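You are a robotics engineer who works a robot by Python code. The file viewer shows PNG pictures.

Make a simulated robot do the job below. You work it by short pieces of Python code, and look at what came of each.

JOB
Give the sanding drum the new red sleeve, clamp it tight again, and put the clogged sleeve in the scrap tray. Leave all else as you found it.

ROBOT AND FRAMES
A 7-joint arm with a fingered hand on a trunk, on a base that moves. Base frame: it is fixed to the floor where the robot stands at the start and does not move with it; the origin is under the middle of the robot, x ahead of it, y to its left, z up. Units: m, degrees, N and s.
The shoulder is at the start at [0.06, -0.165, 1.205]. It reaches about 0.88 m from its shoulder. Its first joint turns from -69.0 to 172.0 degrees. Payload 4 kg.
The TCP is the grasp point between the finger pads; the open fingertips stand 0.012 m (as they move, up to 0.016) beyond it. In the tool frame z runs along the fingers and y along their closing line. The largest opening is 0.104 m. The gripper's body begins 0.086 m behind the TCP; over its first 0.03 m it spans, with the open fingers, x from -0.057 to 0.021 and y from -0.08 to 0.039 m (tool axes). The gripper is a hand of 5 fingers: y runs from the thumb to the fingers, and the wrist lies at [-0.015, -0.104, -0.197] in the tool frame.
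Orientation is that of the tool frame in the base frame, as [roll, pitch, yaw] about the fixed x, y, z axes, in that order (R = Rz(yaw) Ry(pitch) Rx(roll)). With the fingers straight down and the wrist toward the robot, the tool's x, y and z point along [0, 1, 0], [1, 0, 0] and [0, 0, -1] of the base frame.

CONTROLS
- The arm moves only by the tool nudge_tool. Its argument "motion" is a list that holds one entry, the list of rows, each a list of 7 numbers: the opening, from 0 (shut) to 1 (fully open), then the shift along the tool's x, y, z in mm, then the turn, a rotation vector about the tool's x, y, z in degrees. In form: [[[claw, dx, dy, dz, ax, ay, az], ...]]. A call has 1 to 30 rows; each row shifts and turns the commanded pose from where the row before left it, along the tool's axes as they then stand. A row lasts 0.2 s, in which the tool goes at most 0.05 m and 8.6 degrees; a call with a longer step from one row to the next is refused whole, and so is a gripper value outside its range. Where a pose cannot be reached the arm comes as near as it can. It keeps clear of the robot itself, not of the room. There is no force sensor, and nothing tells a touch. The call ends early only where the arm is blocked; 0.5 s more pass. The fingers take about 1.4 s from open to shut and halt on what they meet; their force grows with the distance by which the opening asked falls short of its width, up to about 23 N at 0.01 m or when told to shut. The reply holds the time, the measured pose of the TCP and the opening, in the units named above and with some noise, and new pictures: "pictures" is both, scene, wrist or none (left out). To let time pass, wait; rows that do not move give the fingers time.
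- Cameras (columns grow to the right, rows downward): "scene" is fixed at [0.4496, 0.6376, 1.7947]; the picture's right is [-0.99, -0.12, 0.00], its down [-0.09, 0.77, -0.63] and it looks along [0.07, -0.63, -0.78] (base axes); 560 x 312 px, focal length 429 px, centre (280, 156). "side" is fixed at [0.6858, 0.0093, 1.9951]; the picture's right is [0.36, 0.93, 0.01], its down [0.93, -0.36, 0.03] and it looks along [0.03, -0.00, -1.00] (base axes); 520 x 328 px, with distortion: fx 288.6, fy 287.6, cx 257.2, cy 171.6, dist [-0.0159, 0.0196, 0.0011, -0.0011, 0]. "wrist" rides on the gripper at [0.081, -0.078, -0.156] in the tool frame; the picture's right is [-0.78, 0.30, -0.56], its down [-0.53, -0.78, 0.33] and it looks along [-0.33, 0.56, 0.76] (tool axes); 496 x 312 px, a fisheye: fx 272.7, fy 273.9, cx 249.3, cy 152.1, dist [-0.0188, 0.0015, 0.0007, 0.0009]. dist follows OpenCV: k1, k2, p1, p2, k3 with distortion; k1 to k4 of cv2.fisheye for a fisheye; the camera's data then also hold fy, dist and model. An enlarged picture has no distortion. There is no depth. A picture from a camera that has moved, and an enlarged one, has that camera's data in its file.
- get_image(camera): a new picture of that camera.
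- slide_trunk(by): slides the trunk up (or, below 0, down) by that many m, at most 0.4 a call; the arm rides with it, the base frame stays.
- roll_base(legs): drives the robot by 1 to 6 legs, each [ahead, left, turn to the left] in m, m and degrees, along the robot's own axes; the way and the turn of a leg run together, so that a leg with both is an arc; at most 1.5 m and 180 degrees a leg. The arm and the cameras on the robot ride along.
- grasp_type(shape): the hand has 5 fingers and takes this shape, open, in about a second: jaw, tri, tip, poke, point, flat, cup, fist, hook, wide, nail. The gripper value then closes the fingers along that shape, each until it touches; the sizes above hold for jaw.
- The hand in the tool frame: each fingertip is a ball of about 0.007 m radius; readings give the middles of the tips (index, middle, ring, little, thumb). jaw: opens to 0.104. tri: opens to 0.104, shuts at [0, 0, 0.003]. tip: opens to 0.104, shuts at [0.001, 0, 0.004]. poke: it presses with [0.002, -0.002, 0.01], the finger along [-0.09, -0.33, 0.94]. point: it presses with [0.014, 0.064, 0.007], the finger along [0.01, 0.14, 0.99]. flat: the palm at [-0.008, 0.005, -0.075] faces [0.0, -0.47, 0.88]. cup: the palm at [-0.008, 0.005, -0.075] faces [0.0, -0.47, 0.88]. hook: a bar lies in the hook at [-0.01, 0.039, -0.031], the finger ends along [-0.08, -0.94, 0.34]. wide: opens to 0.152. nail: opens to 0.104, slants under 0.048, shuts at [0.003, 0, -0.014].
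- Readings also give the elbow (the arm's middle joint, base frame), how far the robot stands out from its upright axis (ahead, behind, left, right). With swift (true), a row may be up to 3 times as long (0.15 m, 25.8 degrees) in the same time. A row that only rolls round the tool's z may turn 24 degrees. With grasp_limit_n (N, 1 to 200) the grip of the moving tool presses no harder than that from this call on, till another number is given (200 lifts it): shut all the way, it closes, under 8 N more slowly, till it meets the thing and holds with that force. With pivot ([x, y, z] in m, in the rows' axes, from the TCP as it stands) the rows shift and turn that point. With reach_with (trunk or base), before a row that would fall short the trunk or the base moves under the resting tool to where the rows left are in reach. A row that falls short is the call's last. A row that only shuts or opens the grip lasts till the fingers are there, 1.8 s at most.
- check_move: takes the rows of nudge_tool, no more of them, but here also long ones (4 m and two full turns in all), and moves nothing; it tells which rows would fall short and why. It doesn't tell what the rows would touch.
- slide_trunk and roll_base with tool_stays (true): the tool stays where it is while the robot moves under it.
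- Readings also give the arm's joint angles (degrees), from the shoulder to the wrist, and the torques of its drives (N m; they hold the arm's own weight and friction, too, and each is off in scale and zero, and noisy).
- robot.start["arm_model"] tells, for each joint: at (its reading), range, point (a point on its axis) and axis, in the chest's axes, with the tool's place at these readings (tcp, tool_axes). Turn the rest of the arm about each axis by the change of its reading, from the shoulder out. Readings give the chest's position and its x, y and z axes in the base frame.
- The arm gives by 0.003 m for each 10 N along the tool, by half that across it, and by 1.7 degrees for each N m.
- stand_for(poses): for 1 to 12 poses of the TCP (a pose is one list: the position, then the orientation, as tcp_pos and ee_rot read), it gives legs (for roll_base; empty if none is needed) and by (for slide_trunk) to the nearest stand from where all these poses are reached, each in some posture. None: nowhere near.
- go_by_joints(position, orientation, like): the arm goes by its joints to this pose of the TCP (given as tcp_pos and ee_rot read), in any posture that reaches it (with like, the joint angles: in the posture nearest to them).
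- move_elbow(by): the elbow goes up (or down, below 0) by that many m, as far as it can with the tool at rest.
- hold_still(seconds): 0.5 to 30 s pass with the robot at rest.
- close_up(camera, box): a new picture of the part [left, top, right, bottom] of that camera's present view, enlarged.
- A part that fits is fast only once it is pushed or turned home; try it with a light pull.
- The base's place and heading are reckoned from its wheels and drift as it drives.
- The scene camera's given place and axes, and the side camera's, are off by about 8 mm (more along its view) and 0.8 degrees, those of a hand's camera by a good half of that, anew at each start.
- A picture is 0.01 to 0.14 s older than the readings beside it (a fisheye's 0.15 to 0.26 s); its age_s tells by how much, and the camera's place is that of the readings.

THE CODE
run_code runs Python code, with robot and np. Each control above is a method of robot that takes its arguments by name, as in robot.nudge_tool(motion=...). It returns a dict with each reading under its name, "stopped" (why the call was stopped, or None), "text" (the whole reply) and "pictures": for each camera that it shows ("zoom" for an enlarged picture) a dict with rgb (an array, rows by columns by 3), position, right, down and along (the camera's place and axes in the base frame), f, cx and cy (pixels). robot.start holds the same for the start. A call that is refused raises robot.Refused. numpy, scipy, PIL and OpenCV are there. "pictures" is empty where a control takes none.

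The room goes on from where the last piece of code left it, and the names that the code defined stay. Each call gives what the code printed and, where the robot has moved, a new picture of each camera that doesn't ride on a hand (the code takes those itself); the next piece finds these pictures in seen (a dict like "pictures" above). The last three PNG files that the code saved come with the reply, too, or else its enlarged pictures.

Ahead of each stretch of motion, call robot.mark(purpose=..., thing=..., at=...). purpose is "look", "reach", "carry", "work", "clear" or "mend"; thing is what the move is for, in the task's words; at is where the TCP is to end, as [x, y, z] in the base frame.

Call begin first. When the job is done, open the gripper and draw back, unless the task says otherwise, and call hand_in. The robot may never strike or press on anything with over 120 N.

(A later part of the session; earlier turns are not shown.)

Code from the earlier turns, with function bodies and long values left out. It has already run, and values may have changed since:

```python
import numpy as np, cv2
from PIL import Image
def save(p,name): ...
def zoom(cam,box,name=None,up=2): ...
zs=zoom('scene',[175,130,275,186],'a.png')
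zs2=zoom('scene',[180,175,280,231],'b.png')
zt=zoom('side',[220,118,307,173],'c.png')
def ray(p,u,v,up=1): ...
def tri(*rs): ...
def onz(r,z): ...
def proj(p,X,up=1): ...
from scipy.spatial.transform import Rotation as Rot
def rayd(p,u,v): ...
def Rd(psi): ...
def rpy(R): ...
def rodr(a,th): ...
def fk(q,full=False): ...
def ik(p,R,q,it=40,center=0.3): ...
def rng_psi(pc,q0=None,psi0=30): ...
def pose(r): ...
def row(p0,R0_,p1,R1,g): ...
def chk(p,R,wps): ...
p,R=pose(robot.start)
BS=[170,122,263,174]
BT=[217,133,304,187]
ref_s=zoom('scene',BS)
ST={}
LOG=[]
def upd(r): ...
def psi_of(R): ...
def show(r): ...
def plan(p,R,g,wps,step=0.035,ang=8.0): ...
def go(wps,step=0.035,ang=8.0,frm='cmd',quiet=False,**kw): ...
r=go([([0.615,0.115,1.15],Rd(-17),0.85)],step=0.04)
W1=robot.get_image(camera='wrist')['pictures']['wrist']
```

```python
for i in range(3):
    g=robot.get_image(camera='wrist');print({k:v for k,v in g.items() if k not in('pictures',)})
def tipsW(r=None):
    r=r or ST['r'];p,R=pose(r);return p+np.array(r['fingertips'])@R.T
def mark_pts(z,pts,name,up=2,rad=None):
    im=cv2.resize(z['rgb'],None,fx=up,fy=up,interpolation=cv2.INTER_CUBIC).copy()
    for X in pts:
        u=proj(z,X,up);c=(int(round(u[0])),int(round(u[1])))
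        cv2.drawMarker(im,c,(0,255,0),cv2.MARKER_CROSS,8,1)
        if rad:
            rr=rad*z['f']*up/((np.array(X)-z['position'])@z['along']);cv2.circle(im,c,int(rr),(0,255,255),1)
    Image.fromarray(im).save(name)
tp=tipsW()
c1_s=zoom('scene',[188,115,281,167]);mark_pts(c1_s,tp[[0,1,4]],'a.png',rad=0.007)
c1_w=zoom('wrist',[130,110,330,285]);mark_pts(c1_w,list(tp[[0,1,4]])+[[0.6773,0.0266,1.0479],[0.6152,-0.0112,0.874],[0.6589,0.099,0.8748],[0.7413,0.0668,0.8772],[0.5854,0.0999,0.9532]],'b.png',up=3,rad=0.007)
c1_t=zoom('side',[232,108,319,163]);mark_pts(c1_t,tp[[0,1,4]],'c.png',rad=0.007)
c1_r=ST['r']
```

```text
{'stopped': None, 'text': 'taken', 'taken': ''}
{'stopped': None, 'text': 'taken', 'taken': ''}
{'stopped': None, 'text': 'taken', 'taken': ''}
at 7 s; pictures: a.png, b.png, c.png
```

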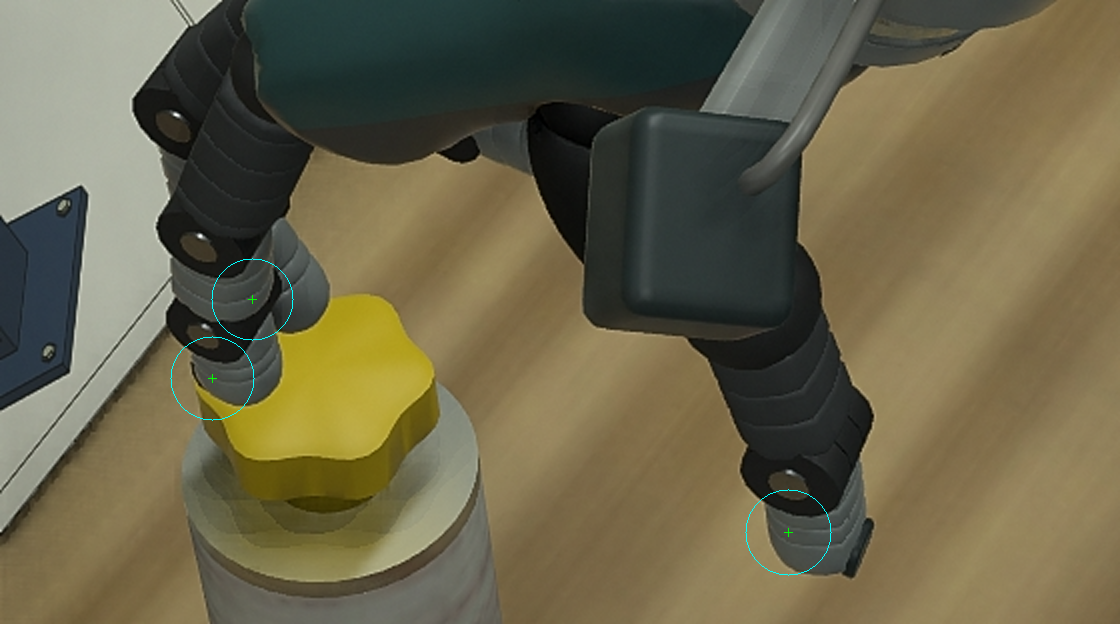

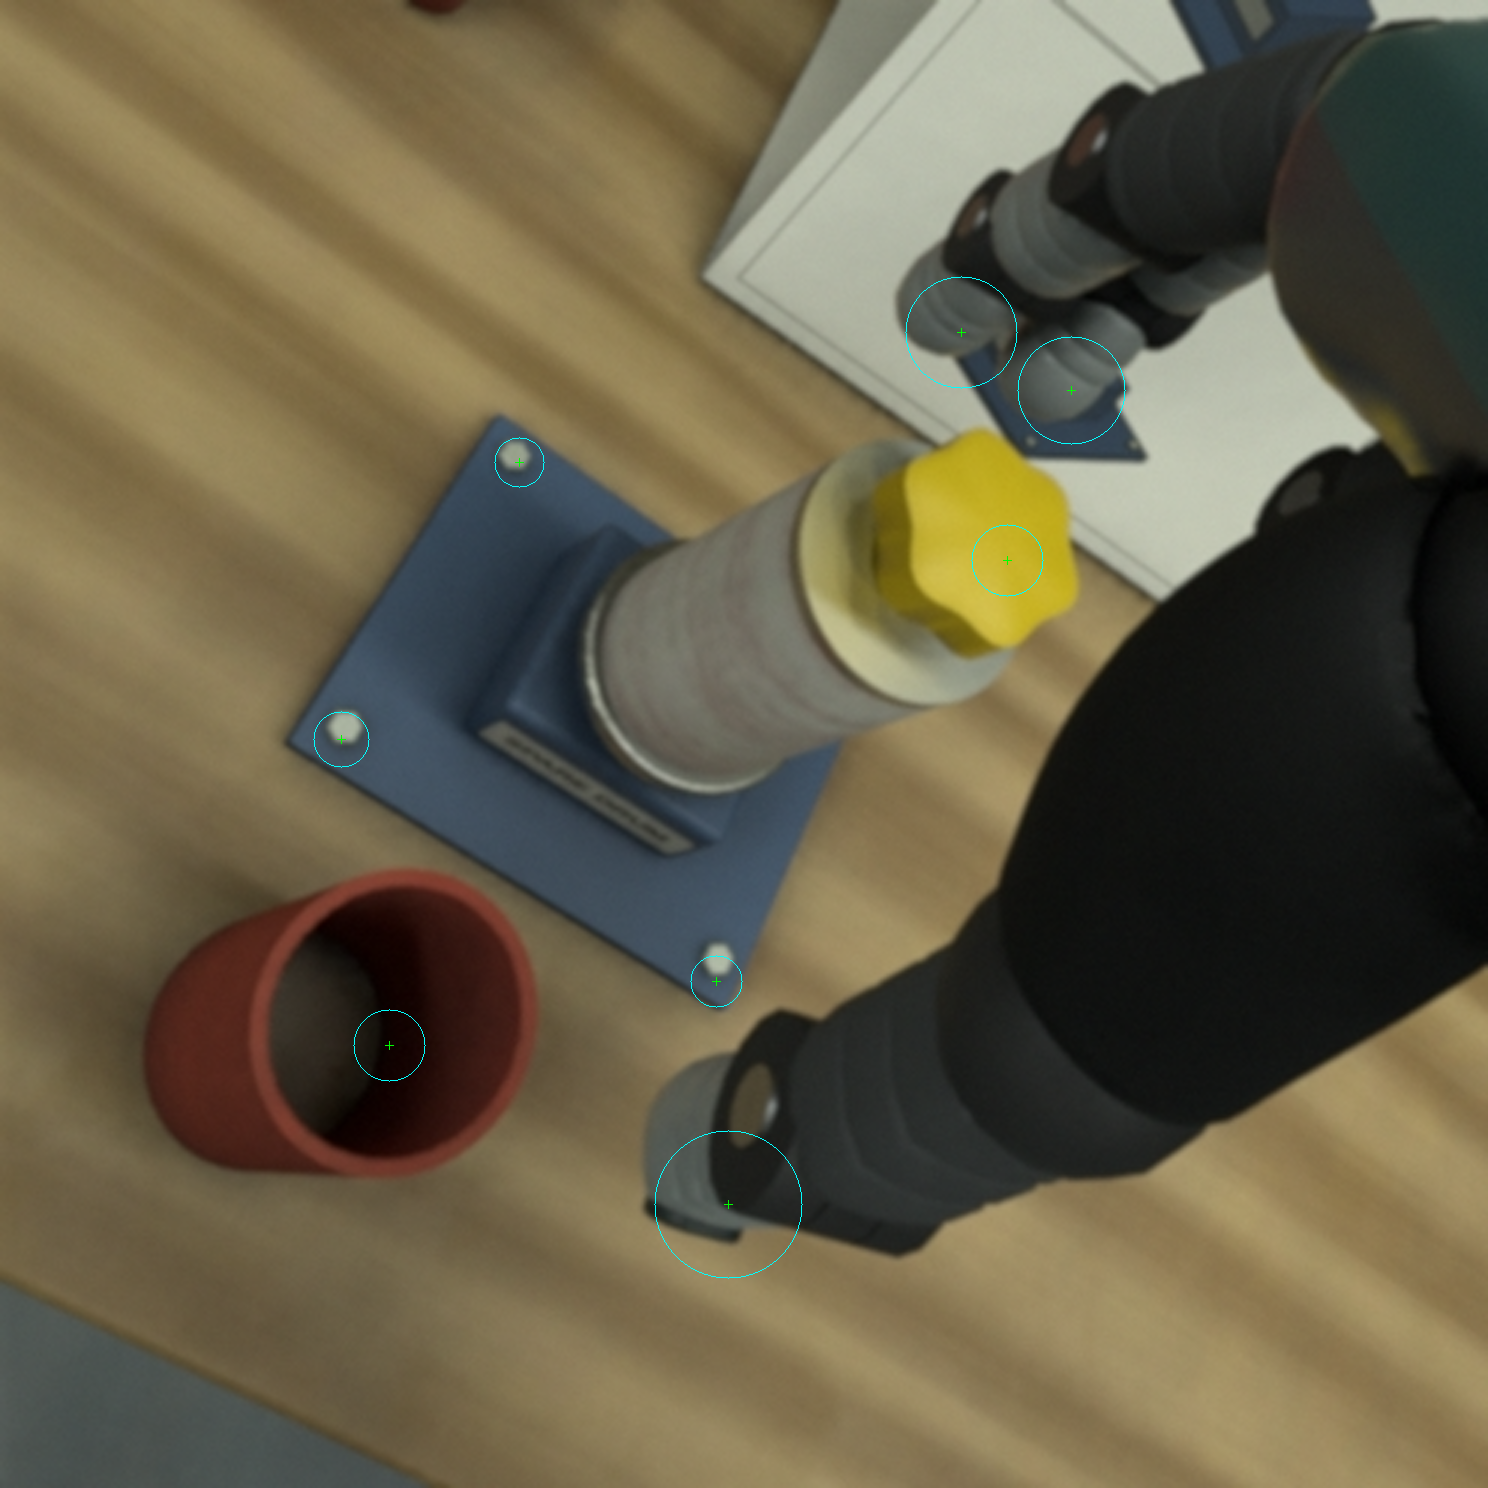

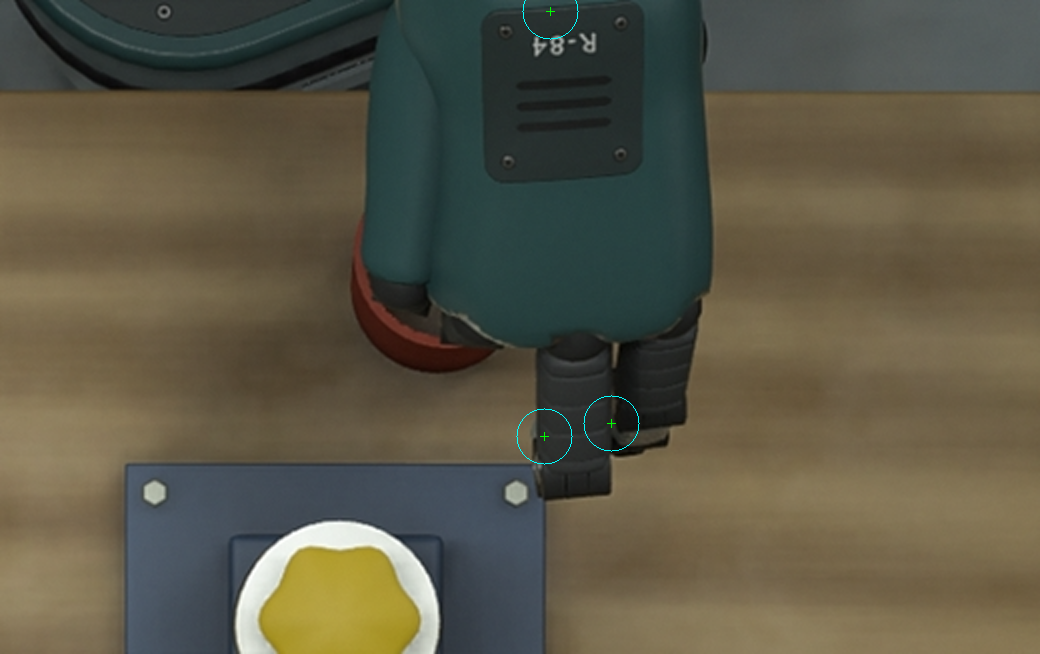

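```python
from scipy.optimize import least_squares
OBS=[]  # cam, pic, point name or fixed xyz, (u,v), up, sigma_mm
def strip(p): return {k:v for k,v in p.items() if k!='rgb'}
def ob(cam,p,pt,uv,up,sig,Rt=None): OBS.append((cam,strip(p),pt,np.array(uv,float),up,sig,Rt))
PTS={'knob':[0.6773,0.0266,1.0479],'b1':[0.6152,-0.0112,0.874],'b2':[0.6589,0.099,0.8748],'b3':[0.7413,0.0668,0.8772],'st':[0.5854,0.0999,0.9532],'wash':[0.6778,0.0265,1.0196],'sb':[0.5857,0.1009,0.8644]}
ob('scene',zs,'knob',(440,184),2,.4);ob('side',zt,'knob',(481,501),2,.4)
ob('scene',zs,'wash',(453,271),2,.6);ob('side',zt,'wash',(479,503),2,.5)
for n,a,b in [('b1',(764,59),(296,373)),('b2',(487,437),(657,373)),('b3',(159,275),(657,643)),('st',(794,279),(590,134)),('sb',(813,501),(580,166))]:
    ob('scene',zs2,n,a,2,.4 if n!='sb' else 1);ob('side',zt,n,b,2,.4 if n!='sb' else 1)
Rt1=pose(c1_r)[1]
for n,a in [('knob',(991,537.5)),('b3',(515,455)),('b2',(345,726)),('b1',(718,958)),('st',(394,1022))]: ob('wrist',c1_w,n,a,3,.8,Rt1)
for i,a,b in [(0,(243,366),(950,303)),(1,(291,293),(1063,367)),(4,(812,533),(712,1150))]:
    ob('scene',c1_s,tp[i],a,2,1.5);ob('wrist',c1_w,tp[i],b,3,1.5,Rt1)
ob('side',c1_t,tp[0],(640,422),2,3);ob('side',c1_t,tp[1],(571,437),2,3)
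CAL={c:np.zeros(6) for c in('scene','side','wrist')}
def corr(p,cam,Rt=None,x=None):
    x=CAL[cam] if x is None else x
    t,w=x[:3],x[3:]
    if cam=='wrist':
        Rt=ST['R'] if Rt is None else Rt
        t=Rt@t;w=Rt@w
    M=Rot.from_rotvec(w).as_matrix();q=dict(p)
    q['position']=np.array(p['position'])+t
    for k in('right','down','along'):q[k]=M@np.array(p[k])
    return q
EXTRA=[]
def solve(verbose=True):
    names=list(PTS)
    def unpack(x): return {c:x[6*i:6*i+6] for i,c in enumerate(CAL)},{n:x[18+3*i:21+3*i] for i,n in enumerate(names)}
    def res(x,det=False):
        C,P=unpack(x);out=[];D=[]
        for cam,p,pt,uv,up,sig,Rt in OBS:
            q=corr(p,cam,Rt,C[cam]);X=P[pt] if isinstance(pt,str) else pt
            e=(proj(q,X,up)-uv)/up/q['f']*((X-q['position'])@q['along'])*1000
            out+=list(e/sig);D.append((cam,pt if isinstance(pt,str) else 'tip',e.round(1)))
        for c in C:
            k=0.55 if c=='wrist' else 1
            out+=list(C[c][:3]/(0.007*k))+list(C[c][3:]/np.radians(0.6*k))
        out+=[(P['b1'][2]-P['b2'][2])/3e-4,(P['b3'][2]-P['b2'][2])/3e-4]+list((P['knob'][:2]-P['wash'][:2])/3e-4)+list((P['knob'][:2]-(P['b1'][:2]+P['b3'][:2])/2)/4e-4)+list((P['st'][:2]-P['sb'][:2])/3e-4)
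        for f in EXTRA: out+=list(f(P))
        return D if det else np.array(out)
    x0=np.r_[np.concatenate(list(CAL.values())),np.concatenate([PTS[n] for n in names])]
    s=least_squares(res,x0,x_scale=0.01)
    C,P=unpack(s.x);CAL.update(C);PTS.update(P)
    sd=np.sqrt(np.diag(np.linalg.inv(s.jac.T@s.jac)))
    if verbose:
        for c in C:print(c,C[c][:3]*1000,np.degrees(C[c][3:]))
        for i,n in enumerate(names):print(n,P[n],'sd',(sd[18+3*i:21+3*i]*1000).round(1))
        print([(a,b,list(map(float,c))) for a,b,c in res(s.x,True)])
solve()
```

```text
scene [ 3.1261 -1.6202 -2.8141] [-0.0844  0.3824  0.7337]
side [2.3901 0.1388 5.6398] [-0.3877  0.2193  0.2324]
wrist [-2.1864 -2.8723 -1.0404] [ 0.0645 -0.0773  0.1921]
knob [0.6803 0.022  1.0404] sd [1.1 1.8 2.5]
b1 [ 0.617  -0.0176  0.8659] sd [1.2 2.  3.9]
b2 [0.6601 0.094  0.8659] sd [1.1 1.6 3.9]
b3 [0.7438 0.0618 0.8659] sd [1.5 1.7 3.9]
st [0.5862 0.0951 0.9468] sd [0.9 1.6 3.2]
wash [0.6803 0.0219 1.0122] sd [1.1 1.8 2.9]
sb [0.5862 0.0951 0.8564] sd [1.  1.6 4.4]
[('scene', 'knob', [-0.1, 0.1]), ('side', 'knob', [0.0, 0.2]), ('scene', 'wash', [0.3, -0.0]), ('side', 'wash', [0.3, -0.0]), ('scene', 'b1', [-0.1, -0.1]), ('side', 'b1', [-0.0, -0.1]), ('scene', 'b2', [-0.0, -0.1]), ('side', 'b2', [-0.0, -0.0]), ('scene', 'b3', [0.2, 0.1]), ('side', 'b3', [-0.0, 0.1]), ('scene', 'st', [-0.0, 0.1]), ('side', 'st', [-0.0, -0.1]), ('scene', 'sb', [-0.2, -0.0]), ('side', 'sb', [-0.4, 0.0]), ('wrist', 'knob', [0.4, 0.3]), ('wrist', 'b3', [0.0, -0.3]), ('wrist', 'b2', [-0.1, -0.0]), ('wrist', 'b1', [-0.3, 0.5]), ('wrist', 'st', [0.4, -0.3]), ('scene', 'tip', [-0.1, 0.1]), ('wrist', 'tip', [-0.5, 0.0]), ('scene', 'tip', [-1.3, -0.7]), ('wrist', 'tip', [-0.9, -0.8]), ('scene', 'tip', [1.0, -0.5]), ('wrist', 'tip',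 [0.2, 0.7]), ('side', 'tip', [-1.9, -0.4]), ('side', 'tip', [-1.5, -0.8])]
at 7 s; pictures: none, as the robot has not moved
```

```python
ST['cp'],ST['cR']=ST['p'].copy(),ST['R'].copy()
K=PTS['knob'].copy()
robot.mark(purpose='reach',thing='clamp knob of the sanding drum',at=[K[0],K[1],1.041])
r=go([([K[0]-0.008,K[1]+0.012,1.095],Rd(-21.4),0.68),([K[0],K[1],1.07],Rd(-21.4),0.66),([K[0],K[1],1.041],Rd(-21.4),0.64,0.015)])
def views(extra=(),bs=BS,bw=[150,110,310,270],rad=0.007):
    tp=tipsW()
    s=zoom('scene',bs);w=zoom('wrist',bw)
    pts=list(tp[[0,1,4]])+list(extra)
    mark_pts(corr(s,'scene'),pts,'a.png',rad=rad);mark_pts(corr(w,'wrist'),pts,'b.png',rad=rad)
    return s,w,tp,ST['R'].copy()
v2=views([PTS[n] for n in PTS])
```

```text
t 8.8 stopped None p [0.6823 0.0232 1.0431] psi -21.0 zaxis [ 0.0041  0.0059 -1.    ] w 0.0698
  tips [[0.0083, 0.0409, 0.0037], [-0.009, 0.0404, 0.0043], [-0.0255, -0.0071, -0.0555], [-0.0362, -0.0085, -0.0622], [-0.0002, -0.0409, 0.0034]]
  q [113.0, 55.2, -109.7, 126.9, 62.5, -83.2, 95.0] tau [17.47, -1.23, 5.86, -1.45, -1.05, -0.02, -0.1] chest [0.1904, 0.1884, 1.2068]
  err mm [2.0016 1.2125 2.1   ] deg [ 0.3368 -0.2379  0.3996] rows 7
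at 9 s; pictures: scene, side, a.png, b.png
```

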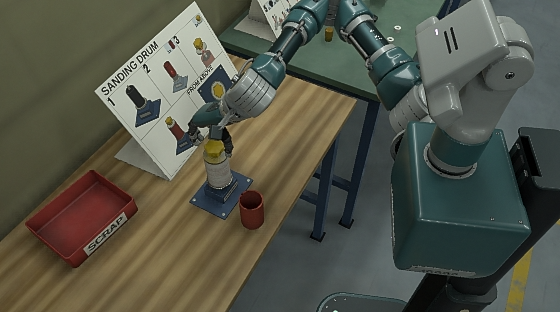

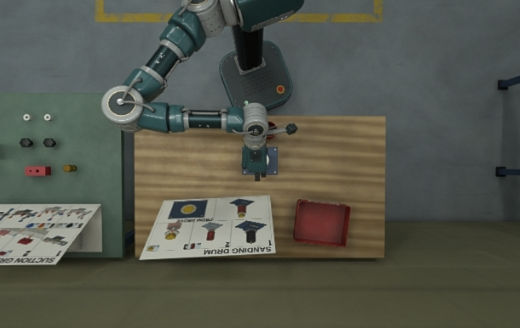

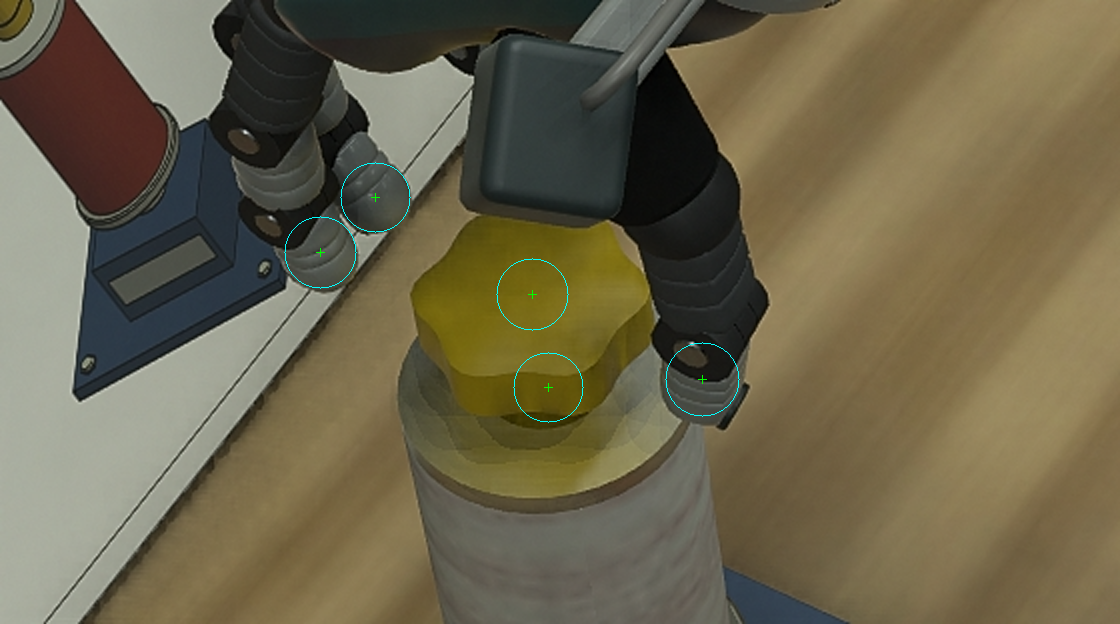

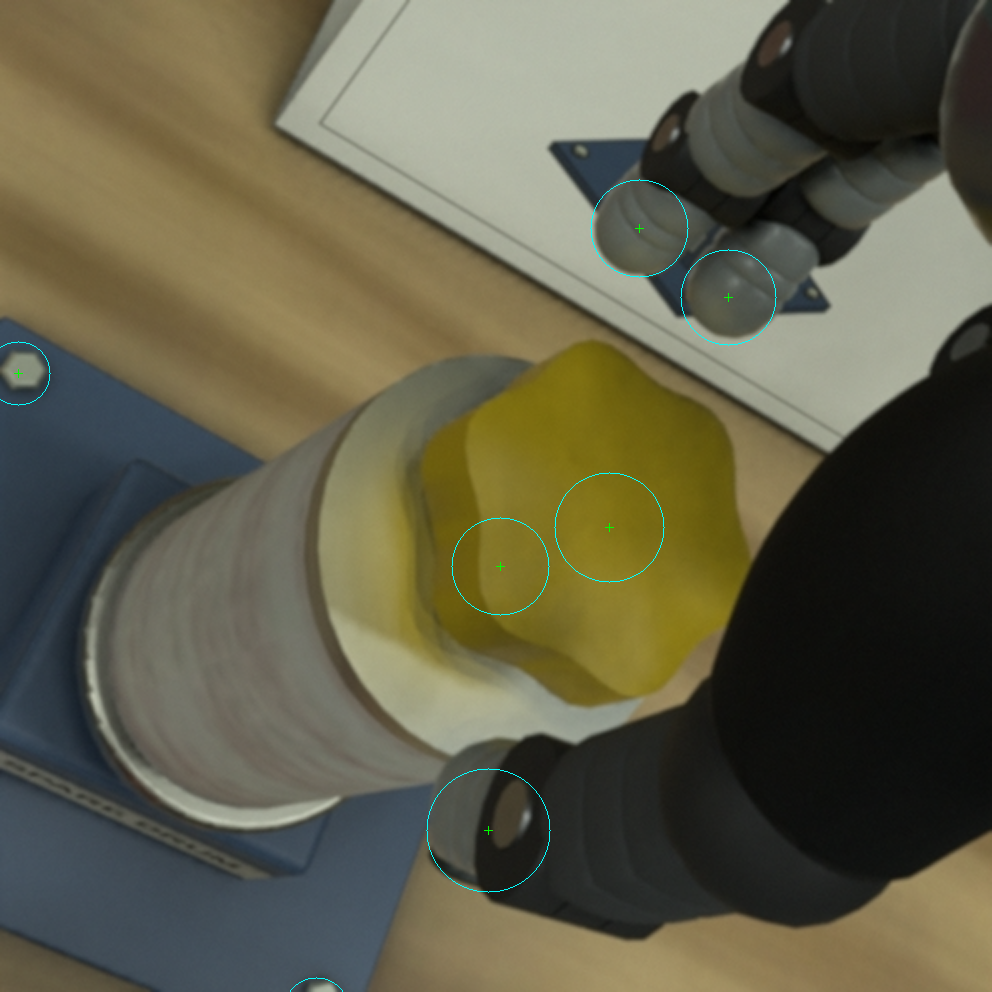

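```python
for i in range(5):
    g=robot.get_image(camera='wrist')['pictures']['wrist'];print(g['position'],g['along'],g['right'])
print(strip(v2[1]))
for r in LOG+[robot.start]:
    x,R=fk(np.array(r['joint angles']));C=np.array(r['chest axes']).T
    p,Rm=pose(r)
    print((np.array(r['chest position'])+C@x-p)*1000,Rot.from_matrix(C@R@Rm.T).as_rotvec(degrees=True))
```

```text
[0.6391 0.1265 1.1985] [ 0.4024 -0.5065 -0.7626] [-0.0039 -0.834   0.5518]
[0.6391 0.1265 1.1985] [ 0.4024 -0.5065 -0.7626] [-0.0039 -0.834   0.5518]
[0.6391 0.1265 1.1985] [ 0.4024 -0.5065 -0.7626] [-0.0039 -0.834   0.5518]
[0.6391 0.1265 1.1985] [ 0.4024 -0.5065 -0.7626] [-0.0039 -0.834   0.5518]
[0.6391 0.1265 1.1985] [ 0.4024 -0.5065 -0.7626] [-0.0039 -0.834   0.5518]
{'position': array([0.6391, 0.1265, 1.1985]), 'right': array([-0.0039, -0.834 ,  0.5518]), 'down': array([-0.9155, -0.2192, -0.3375]), 'along': array([ 0.4024, -0.5065, -0.7626]), 'f': 757.9, 'cx': 311.7, 'cy': 125.2, 'age_s': 0.223}
[-1.0934 -2.0396  0.5237] [ 0.0813 -0.1862 -0.1125]
[-0.1542 -1.1277  0.1552] [ 0.0702 -0.1044  0.0466]
[-0.9359  0.2638 -0.2301] [ 0.0322 -0.0327  0.036 ]
at 9 s; pictures: none, as the robot has not moved
```

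```python
s,w,tp,Rt=v2
ob('wrist',w,'knob',(618,507),2,.6,Rt);ob('wrist',w,'b3',(23,369),2,1.2,Rt)
for i,a,b in [(0,(316,255),(641,229)),(1,(374,198),(732,291)),(4,(702,386),(487,820))]:
    ob('scene',s,tp[i],a,2,1.2);ob('wrist',w,tp[i],b,2,1.2 if i<4 else 2,Rt)
solve()
print('knob in tool',ST['R'].T@(PTS['knob']-ST['p'])*1000)
```

```text
scene [ 1.9237 -0.6645 -3.6461] [-0.1889  0.3006  0.7727]
side [ 2.8836 -0.2559  6.8931] [-0.396   0.2148  0.2812]
wrist [-2.1712 -4.9908 -0.4111] [-0.2668 -0.1745  0.0605]
knob [0.6809 0.0214 1.0407] sd [0.8 1.5 2.1]
b1 [ 0.6176 -0.0182  0.8665] sd [0.8 1.8 3.2]
b2 [0.6606 0.0935 0.8665] sd [0.9 1.4 3.2]
b3 [0.7444 0.0612 0.8665] sd [1.1 1.5 3.2]
st [0.5866 0.0945 0.947 ] sd [0.8 1.4 2.8]
wash [0.6809 0.0214 1.0124] sd [0.8 1.6 2.4]
sb [0.5866 0.0946 0.8569] sd [0.8 1.5 3.8]
[('scene', 'knob', [-0.3, -0.0]), ('side', 'knob', [0.0, 0.2]), ('scene', 'wash', [0.2, -0.0]), ('side', 'wash', [0.3, 0.0]), ('scene', 'b1', [-0.1, -0.1]), ('side', 'b1', [-0.0, -0.0]), ('scene', 'b2', [-0.0, -0.1]), ('side', 'b2', [0.0, -0.1]), ('scene', 'b3', [0.2, 0.1]), ('side', 'b3', [-0.1, 0.1]), ('scene', 'st', [0.0, 0.1]), ('side', 'st', [-0.0, -0.2]), ('scene', 'sb', [-0.1, -0.0]), ('side', 'sb', [-0.3, -0.1]), ('wrist', 'knob', [0.7, -0.2]), ('wrist', 'b3', [0.1, -0.2]), ('wrist', 'b2', [-0.1, -0.1]), ('wrist', 'b1', [-0.3, 0.6]), ('wrist', 'st', [0.6, -0.7]), ('scene', 'tip', [0.1, 0.5]), ('wrist', 'tip', [-0.3, -0.6]), ('scene', 'tip', [-1.2, -0.4]), ('wrist', 'tip', [-0.8, -1.4]), ('scene', 'tip', [1.1, -0.3]), ('wrist', 'tip', [0.5, -0.4]), ('side', 'tip', [-1.7, -0.9]), ('side', 'tip', [-1.2, -1.4]), ('wrist', 'knob', [-0.3, 1.0]), ('wrist', 'b3', [-0.4, 0.1]), ('scene', 'tip', [1.2, 0.1]), ('wrist', 'tip', [-0.1, -0.8]), ('scene', 'tip', [0.5, 0.4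]), ('wrist', 'tip', [-0.4, 0.2]), ('scene', 'tip', [0.2, -0.7]), ('wrist', 'tip', [0.5, 0.1])]
knob in tool [-2.1631 -0.6928  2.3385]
at 9 s; pictures: none, as the robot has not moved
```

```python
ST['cp'],ST['cR']=ST['p'].copy(),ST['R'].copy()
K=PTS['knob'].copy()
r=go([([K[0],K[1],1.0385],Rd(-21.4),0.55),([K[0],K[1],1.0385],Rd(-21.4),0.0)])
v3=views([PTS['knob']])
```

```text
t 11.6 stopped None p [0.6825 0.0197 1.0373] psi -21.8 zaxis [ 0.0049 -0.0019 -1.    ] w 0.032
  tips [[0.0081, 0.0218, 0.0042], [-0.0085, 0.0211, 0.0046], [-0.0257, -0.007, -0.0631], [-0.0356, -0.0069, -0.0698], [-0.0001, -0.0296, 0.0022]]
  q [112.5, 55.1, -110.1, 127.2, 61.7, -83.9, 96.1] tau [16.78, -2.2, 6.23, -0.16, -0.88, 0.2, 0.0] chest [0.19, 0.1889, 1.2064]
  err mm [ 1.6123 -1.7427 -1.2   ] deg [-0.1104 -0.2789 -0.4   ] rows 2
at 12 s; pictures: scene, side, a.png, b.png
```

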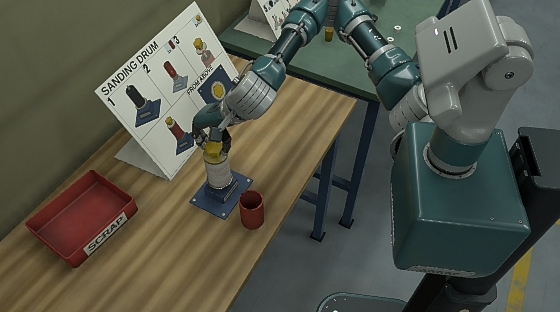

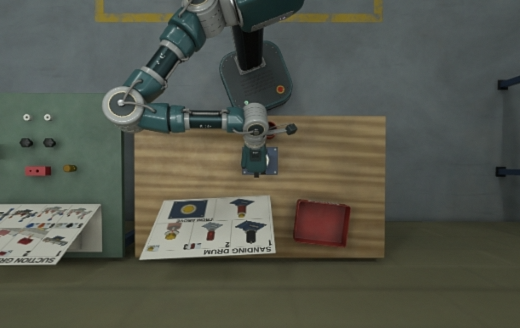

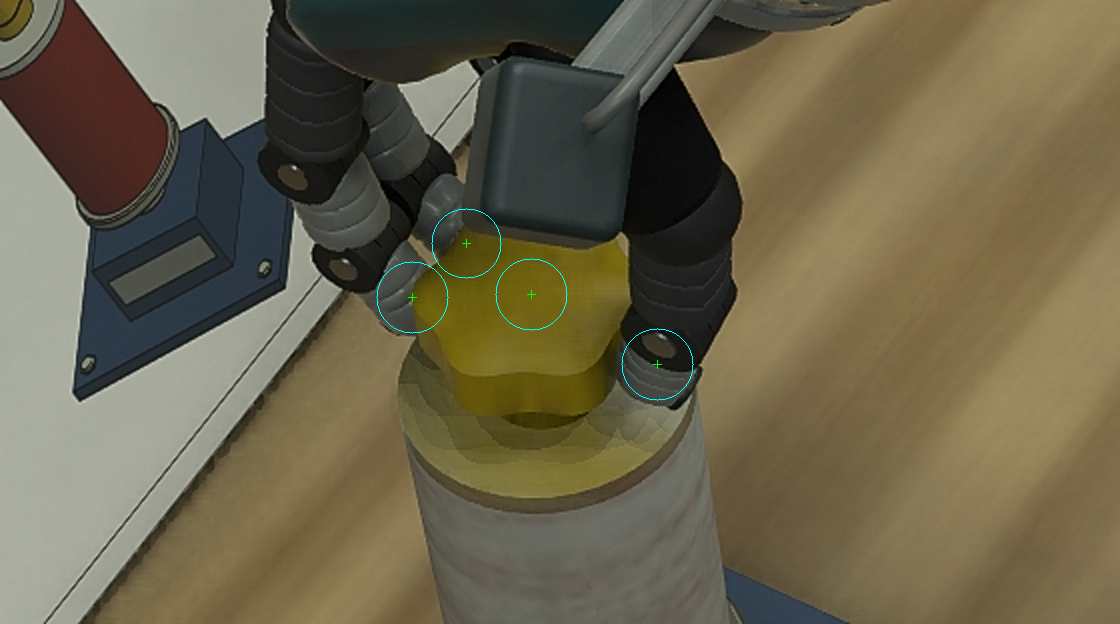

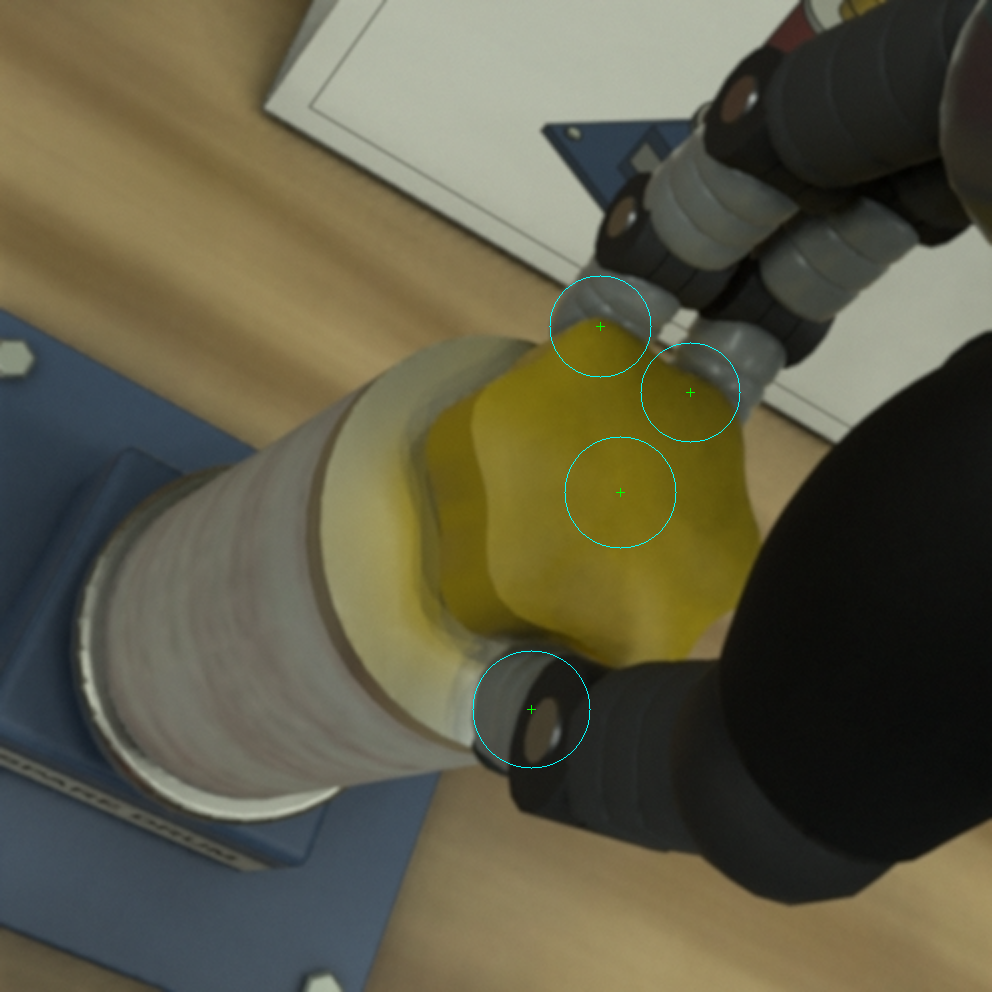

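```python
def roll(deg,per=15.0,g=None,quiet=False,**kw):
    # deg>0: counter-clockwise seen from above
    n=int(np.ceil(abs(deg)/per-1e-6));g1=ST['g'] if g is None else g
    rows=[[float(g1),0,0,0,0,0,float(-deg/n)] for i in range(n)]
    r=robot.nudge_tool(motion=[rows],**kw);upd(r);LOG.append(r)
    ST['cR']=ST['cR']@Rot.from_rotvec([0,0,-deg],degrees=True).as_matrix();ST['g']=g1
    if not quiet:
        show(r);print('  err mm',(ST['p']-ST['cp'])*1000,'deg',Rot.from_matrix(ST['R']@ST['cR'].T).as_rotvec(degrees=True))
    return r
robot.mark(purpose='work',thing='clamp knob of the sanding drum',at=[K[0],K[1],1.0385])
r=roll(40,per=6.7)
v4=views([PTS['knob']])
```

```text
t 13.2 stopped None p [0.6837 0.0224 1.0385] psi 18.1 zaxis [ 0.0083  0.0027 -1.    ] w 0.0307
  tips [[0.0071, 0.0219, 0.0049], [-0.0103, 0.0206, 0.0045], [-0.0243, -0.0038, -0.0651], [-0.0369, -0.0054, -0.0699], [0.0009, -0.0284, 0.0032]]
  q [112.7, 66.7, -109.9, 124.9, 71.0, -57.9, 47.1] tau [14.09, -2.08, 6.14, 0.34, 0.16, 0.37, -0.11] chest [0.1901, 0.1888, 1.2038]
  err mm [2.8123 0.9573 0.    ] deg [ 0.1574 -0.4746 -0.5   ]
at 13 s; pictures: scene, side, a.png, b.png
```

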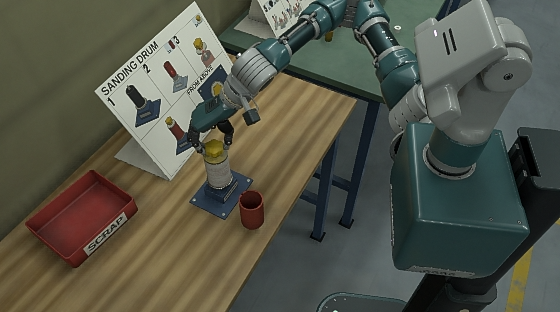

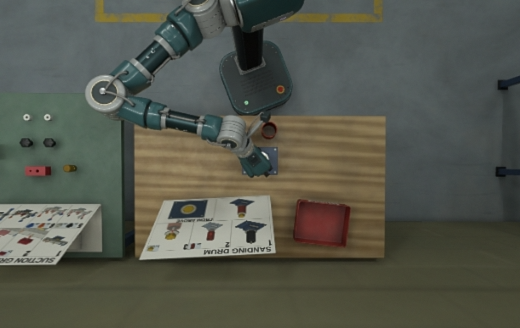

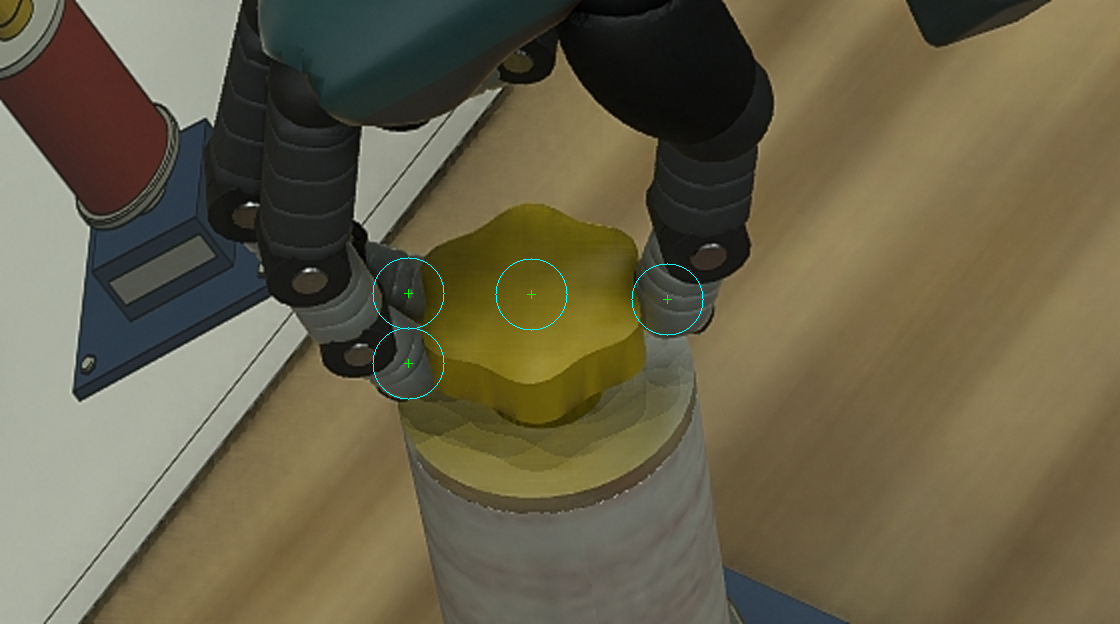

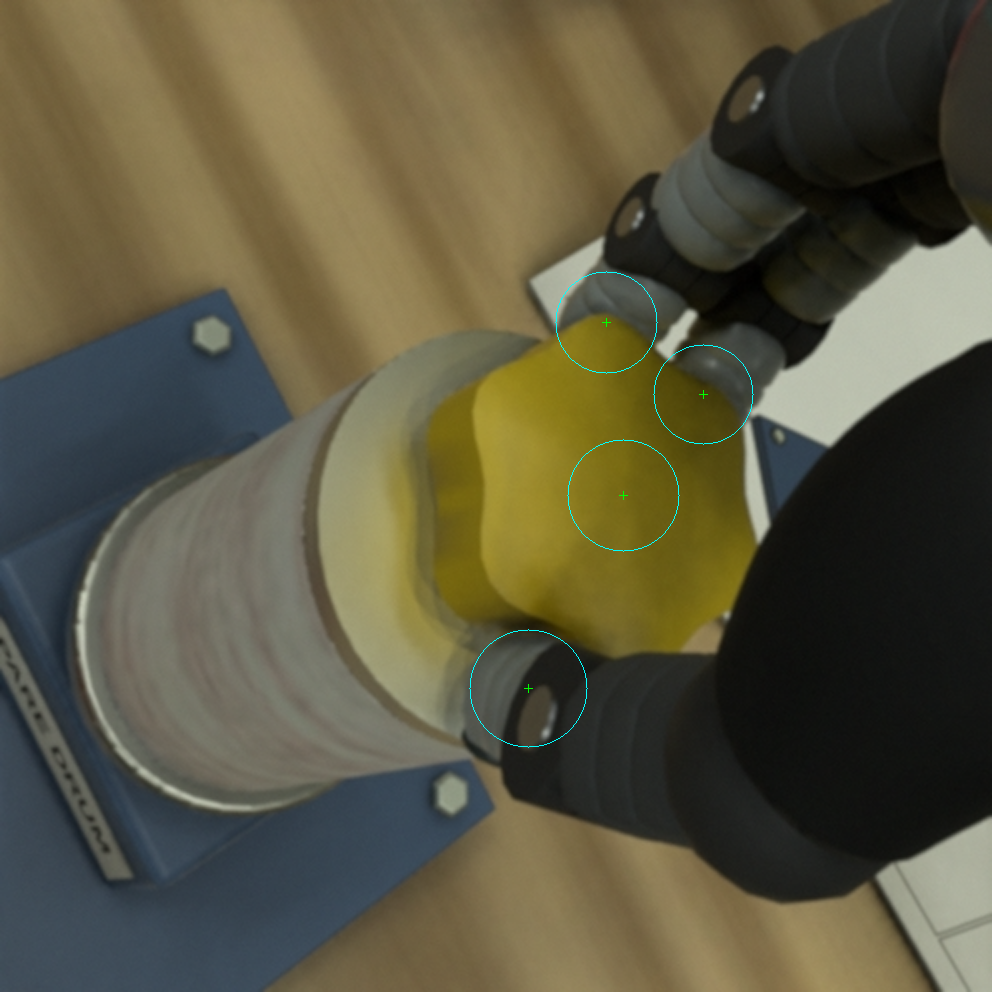

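```python
c=robot.check_move(motion=[[[0,0,0,0,0,0,-20]]*10]);print(c['text'])
r=roll(140,per=14)
v5=views([PTS['knob']])
```

```text
every row is in reach
fingertips at the last pose, as now bent (base frame): [[0.67, 0.002, 1.033], [0.659, 0.016, 1.033], [0.669, 0.044, 1.102], [0.663, 0.054, 1.107], [0.705, 0.038, 1.034]]
t 15.7 stopped None p [0.6798 0.0261 1.0385] psi 158.1 zaxis [ 0.      0.0094 -1.    ] w 0.0309
  tips [[0.0085, 0.0228, 0.0042], [-0.0107, 0.0223, 0.0037], [-0.0243, -0.0038, -0.0651], [-0.0369, -0.0054, -0.0699], [-0.0029, -0.0266, 0.0034]]
  q [99.0, 41.1, -98.9, 79.2, 130.1, -106.1, -116.4] tau [23.37, 2.12, 5.06, -4.7, -2.0, -0.87, -0.01] chest [0.19, 0.1908, 1.2042]
  err mm [-1.0877  4.6573  0.    ] deg [ 0.5385  0.0014 -0.4991]
at 16 s; pictures: scene, side, a.png, b.png
```

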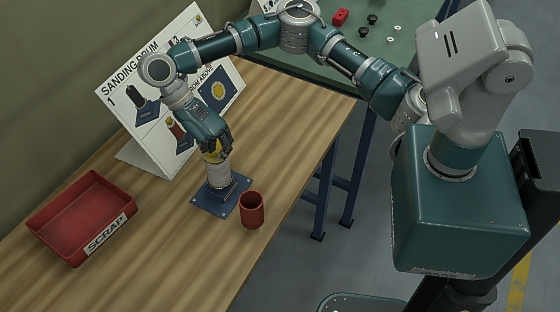

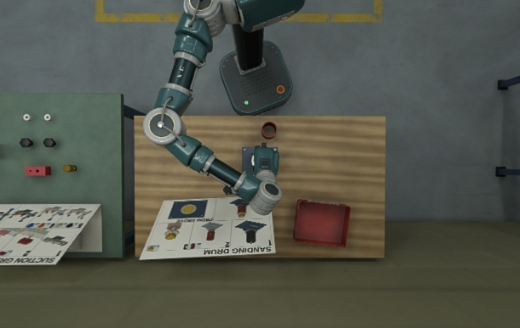

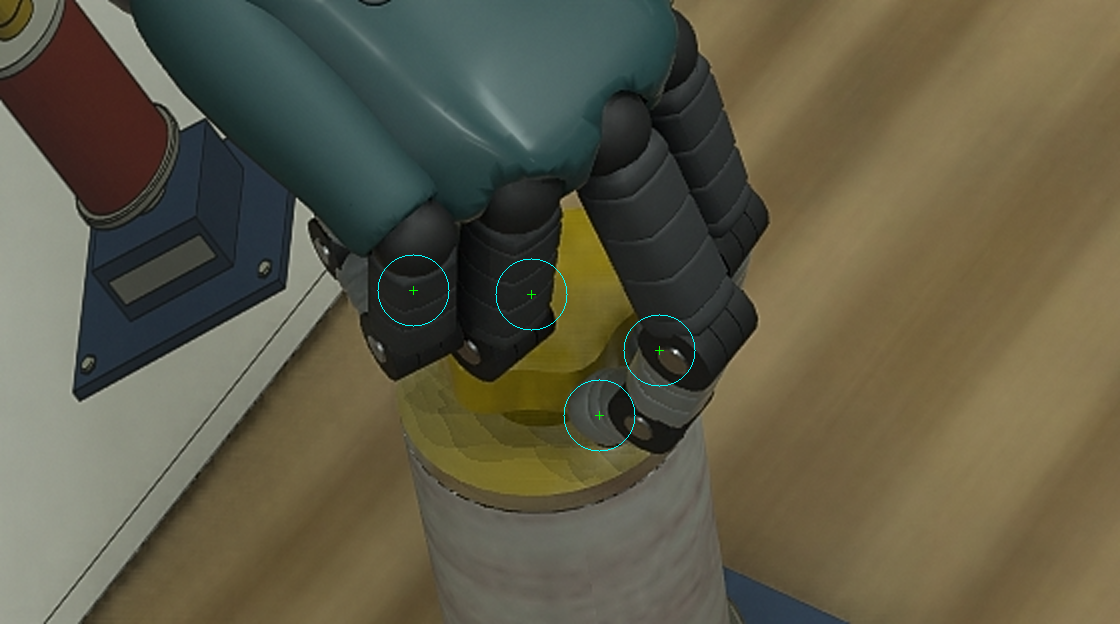

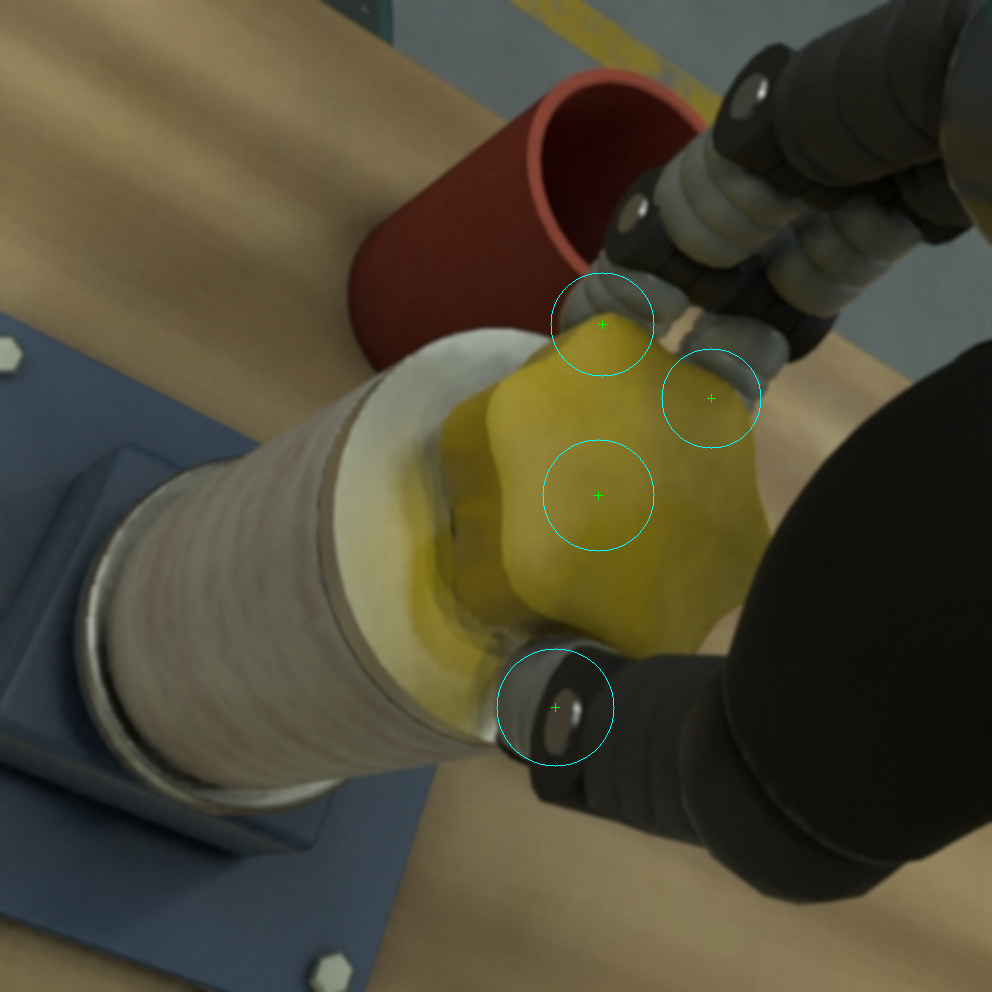

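```python
s,w,tp,Rt=v4
ob('wrist',w,'b3',(212,336),2,1.2,Rt);ob('wrist',w,'b1',(451,794),2,1.2,Rt)
s,w,tp,Rt=v5
print([ (n,proj(corr(w,'wrist',Rt),PTS[n],2)) for n in('b1','b2','b3')])
ob('wrist',w,'b1',(5,354),2,1.2,Rt);ob('wrist',w,'b3',(331,972),2,1.2,Rt);ob('wrist',w,'knob',(637,490),2,1.0,Rt)
solve()
def subshift(a,b,box):
    x0,y0,x1,y1=box
    A=cv2.cvtColor(a[y0:y1,x0:x1],cv2.COLOR_RGB2GRAY).astype(float).mean(1);B=cv2.cvtColor(b[y0:y1,x0:x1],cv2.COLOR_RGB2GRAY).astype(float).mean(1)
    return A.round(),B.round()
print(subshift(ref_s['rgb'],v5[0]['rgb'],(268,240,280,262)))
```

```text
[('b1', array([-17.0234, 351.0296])), ('b2', array([443.4062, 602.2988])), ('b3', array([293.592 , 997.7517]))]
scene [-19.506  -21.1903 -86.9779] [-2.981  -1.2095  2.9908]
side [  1.2265  -4.1768 -42.5545] [0.1765 0.0023 2.5298]
wrist [  1.5262 -12.5904   5.5954] [-2.7256 -1.3734  0.0741]
knob [0.6821 0.0253 1.0484] sd [0.4 0.4 0.8]
b1 [ 0.6283 -0.0122  0.9041] sd [0.5 0.6 1.4]
b2 [0.6609 0.0937 0.9033] sd [0.5 0.5 1.4]
b3 [0.7384 0.0651 0.9028] sd [0.5 0.5 1.4]
st [0.5923 0.0918 0.9669] sd [0.6 0.7 1.4]
wash [0.6822 0.0254 1.0259] sd [0.4 0.5 1.2]
sb [0.5925 0.0918 0.8927] sd [0.6 0.7 2.4]
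[('scene', 'knob', [-0.0, 1.3]), ('side', 'knob', [-0.3, 0.1]), ('scene', 'wash', [0.2, -0.0]), ('side', 'wash', [-0.2, -0.1]), ('scene', 'b1', [-1.8, -1.9]), ('side', 'b1', [0.5, 2.3]), ('scene', 'b2', [-0.4, -0.6]), ('side', 'b2', [0.7, -1.0]), ('scene', 'b3', [0.3, -0.3]), ('side', 'b3', [-1.5, -1.2]), ('scene', 'st', [0.7, 0.9]), ('side', 'st', [0.7, 0.1]), ('scene', 'sb', [1.4, 0.0]), ('side', 'sb', [0.0, -0.8]), ('wrist', 'knob', [-2.8, -1.1]), ('wrist', 'b3', [-0.3, 0.1]), ('wrist', 'b2', [2.4, -0.6]), ('wrist', 'b1', [4.6, -6.9]), ('wrist', 'st', [5.2, -2.2]), ('scene', 'tip', [-3.0, -2.7]), ('wrist', 'tip', [-0.6, -0.5]), ('scene', 'tip', [-2.9, -3.9]), ('wrist', 'tip', [-1.5, -1.2]), ('scene', 'tip', [3.8, -0.9]), ('wrist', 'tip', [2.5, -1.2]), ('side', 'tip', [1.0, -0.7]), ('side', 'tip', [0.4, -1.6]), ('wrist', 'knob', [1.9, -3.3]), ('wrist', 'b3', [-0.8, -2.4]), ('scene', 'tip', [2.6, 3.3]), ('wrist', 'tip', [-0.1, -0.9]), ('scene', 'tip', [3.3, 3.5]), ('wrist', 'tip', [-0.7, 0.1]), ('scene', 'tip', [4.7, 4.3]), ('wrist', 'tip', [2.3, -0.8]), ('wrist', 'b3', [6.4, -3.0]), ('wrist', 'b1', [-54.4, 41.4]), ('wrist', 'b1', [5.4, 2.5]), ('wrist', 'b3', [8.2, 3.6]), ('wrist', 'knob', [4.1, -0.5])]
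(array([123., 124., 124., 126., 128., 128., 131., 138., 123.,  71.,  77.,
        77.,  76.,  73.,  71.,  66.,  73., 100.,  96.,  95.,  94.,  98.]), array([104., 106., 105., 107., 107., 106., 111.,  90.,  75.,  78.,  78.,
        77.,  76.,  75.,  75.,  58.,  70., 100.,  95.,  95.,  95.,  98.]))
at 16 s; pictures: none, as the robot has not moved
```

```python
OBS[:]=[o for o in OBS if not (o[0]=='wrist' and isinstance(o[2],str) and o[2]=='b1' and abs(o[3][0]-451)<1)]
solve()
for r_ in LOG[-3:]:
    p,R=pose(r_);t=np.array(r_['fingertips']);m=((t[0]+t[1])/2+t[4])/2
    print(psi_of(R),p,m,p+R@m)
```

```text
scene [ 1.2578 -2.6747 -5.624 ] [-0.2224  0.386   0.9899]
side [3.1923 1.1642 2.1299] [-0.2912  0.3058  0.5938]
wrist [-1.3916 -5.5684 -1.8116] [-0.2371 -0.1305  0.0982]
knob [0.6796 0.0245 1.0446] sd [0.4 0.4 0.9]
b1 [ 0.6169 -0.0151  0.8718] sd [0.5 0.6 1.7]
b2 [0.6589 0.096  0.8719] sd [0.5 0.5 1.7]
b3 [0.742  0.0646 0.8721] sd [0.5 0.5 1.7]
st [0.5856 0.0966 0.9515] sd [0.6 0.7 1.5]
wash [0.6796 0.0245 1.0164] sd [0.4 0.5 1.3]
sb [0.5856 0.0967 0.8623] sd [0.6 0.7 2.7]
[('scene', 'knob', [-0.2, -0.1]), ('side', 'knob', [0.1, 0.1]), ('scene', 'wash', [0.2, -0.0]), ('side', 'wash', [0.3, -0.0]), ('scene', 'b1', [-0.3, -0.1]), ('side', 'b1', [-0.1, 0.0]), ('scene', 'b2', [-0.0, -0.1]), ('side', 'b2', [0.0, -0.0]), ('scene', 'b3', [0.3, 0.2]), ('side', 'b3', [-0.0, -0.0]), ('scene', 'st', [0.0, 0.2]), ('side', 'st', [0.1, -0.1]), ('scene', 'sb', [-0.2, -0.0]), ('side', 'sb', [-0.4, 0.1]), ('wrist', 'knob', [0.7, -0.7]), ('wrist', 'b3', [-0.6, -0.4]), ('wrist', 'b2', [-0.3, 0.0]), ('wrist', 'b1', [0.0, 0.1]), ('wrist', 'st', [0.7, -0.5]), ('scene', 'tip', [-0.2, 0.4]), ('wrist', 'tip', [-0.2, -0.2]), ('scene', 'tip', [-1.3, -0.4]), ('wrist', 'tip', [-0.8, -1.1]), ('scene',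 'tip', [1.0, 0.1]), ('wrist', 'tip', [0.9, -0.8]), ('side', 'tip', [-3.3, 1.3]), ('side', 'tip', [-3.0, 0.7]), ('wrist', 'knob', [-0.6, 1.1]), ('wrist', 'b3', [-2.0, 0.5]), ('scene', 'tip', [1.0, -0.1]), ('wrist', 'tip', [-0.0, -0.5]), ('scene', 'tip', [0.5, 0.2]), ('wrist', 'tip', [-0.4, 0.4]), ('scene', 'tip', [0.2, -0.5]), ('wrist', 'tip', [0.8, -0.2]), ('wrist', 'b3', [3.7, 1.6]), ('wrist', 'b1', [1.1, -2.0]), ('wrist', 'b3', [-1.5, 2.1]), ('wrist', 'knob', [0.0, -1.1])]
-21.799999999999997 [0.6825 0.0197 1.0373] [-0.0002 -0.0041  0.0033] [0.6787 0.0211 1.034 ]
18.09999999999998 [0.6837 0.0224 1.0385] [-0.0003 -0.0036  0.0039] [0.6804 0.021  1.0345]
158.10174531418787 [0.6798 0.0261 1.0385] [-0.002  -0.002   0.0037] [0.6824 0.0272 1.0348]
at 16 s; pictures: none, as the robot has not moved
```

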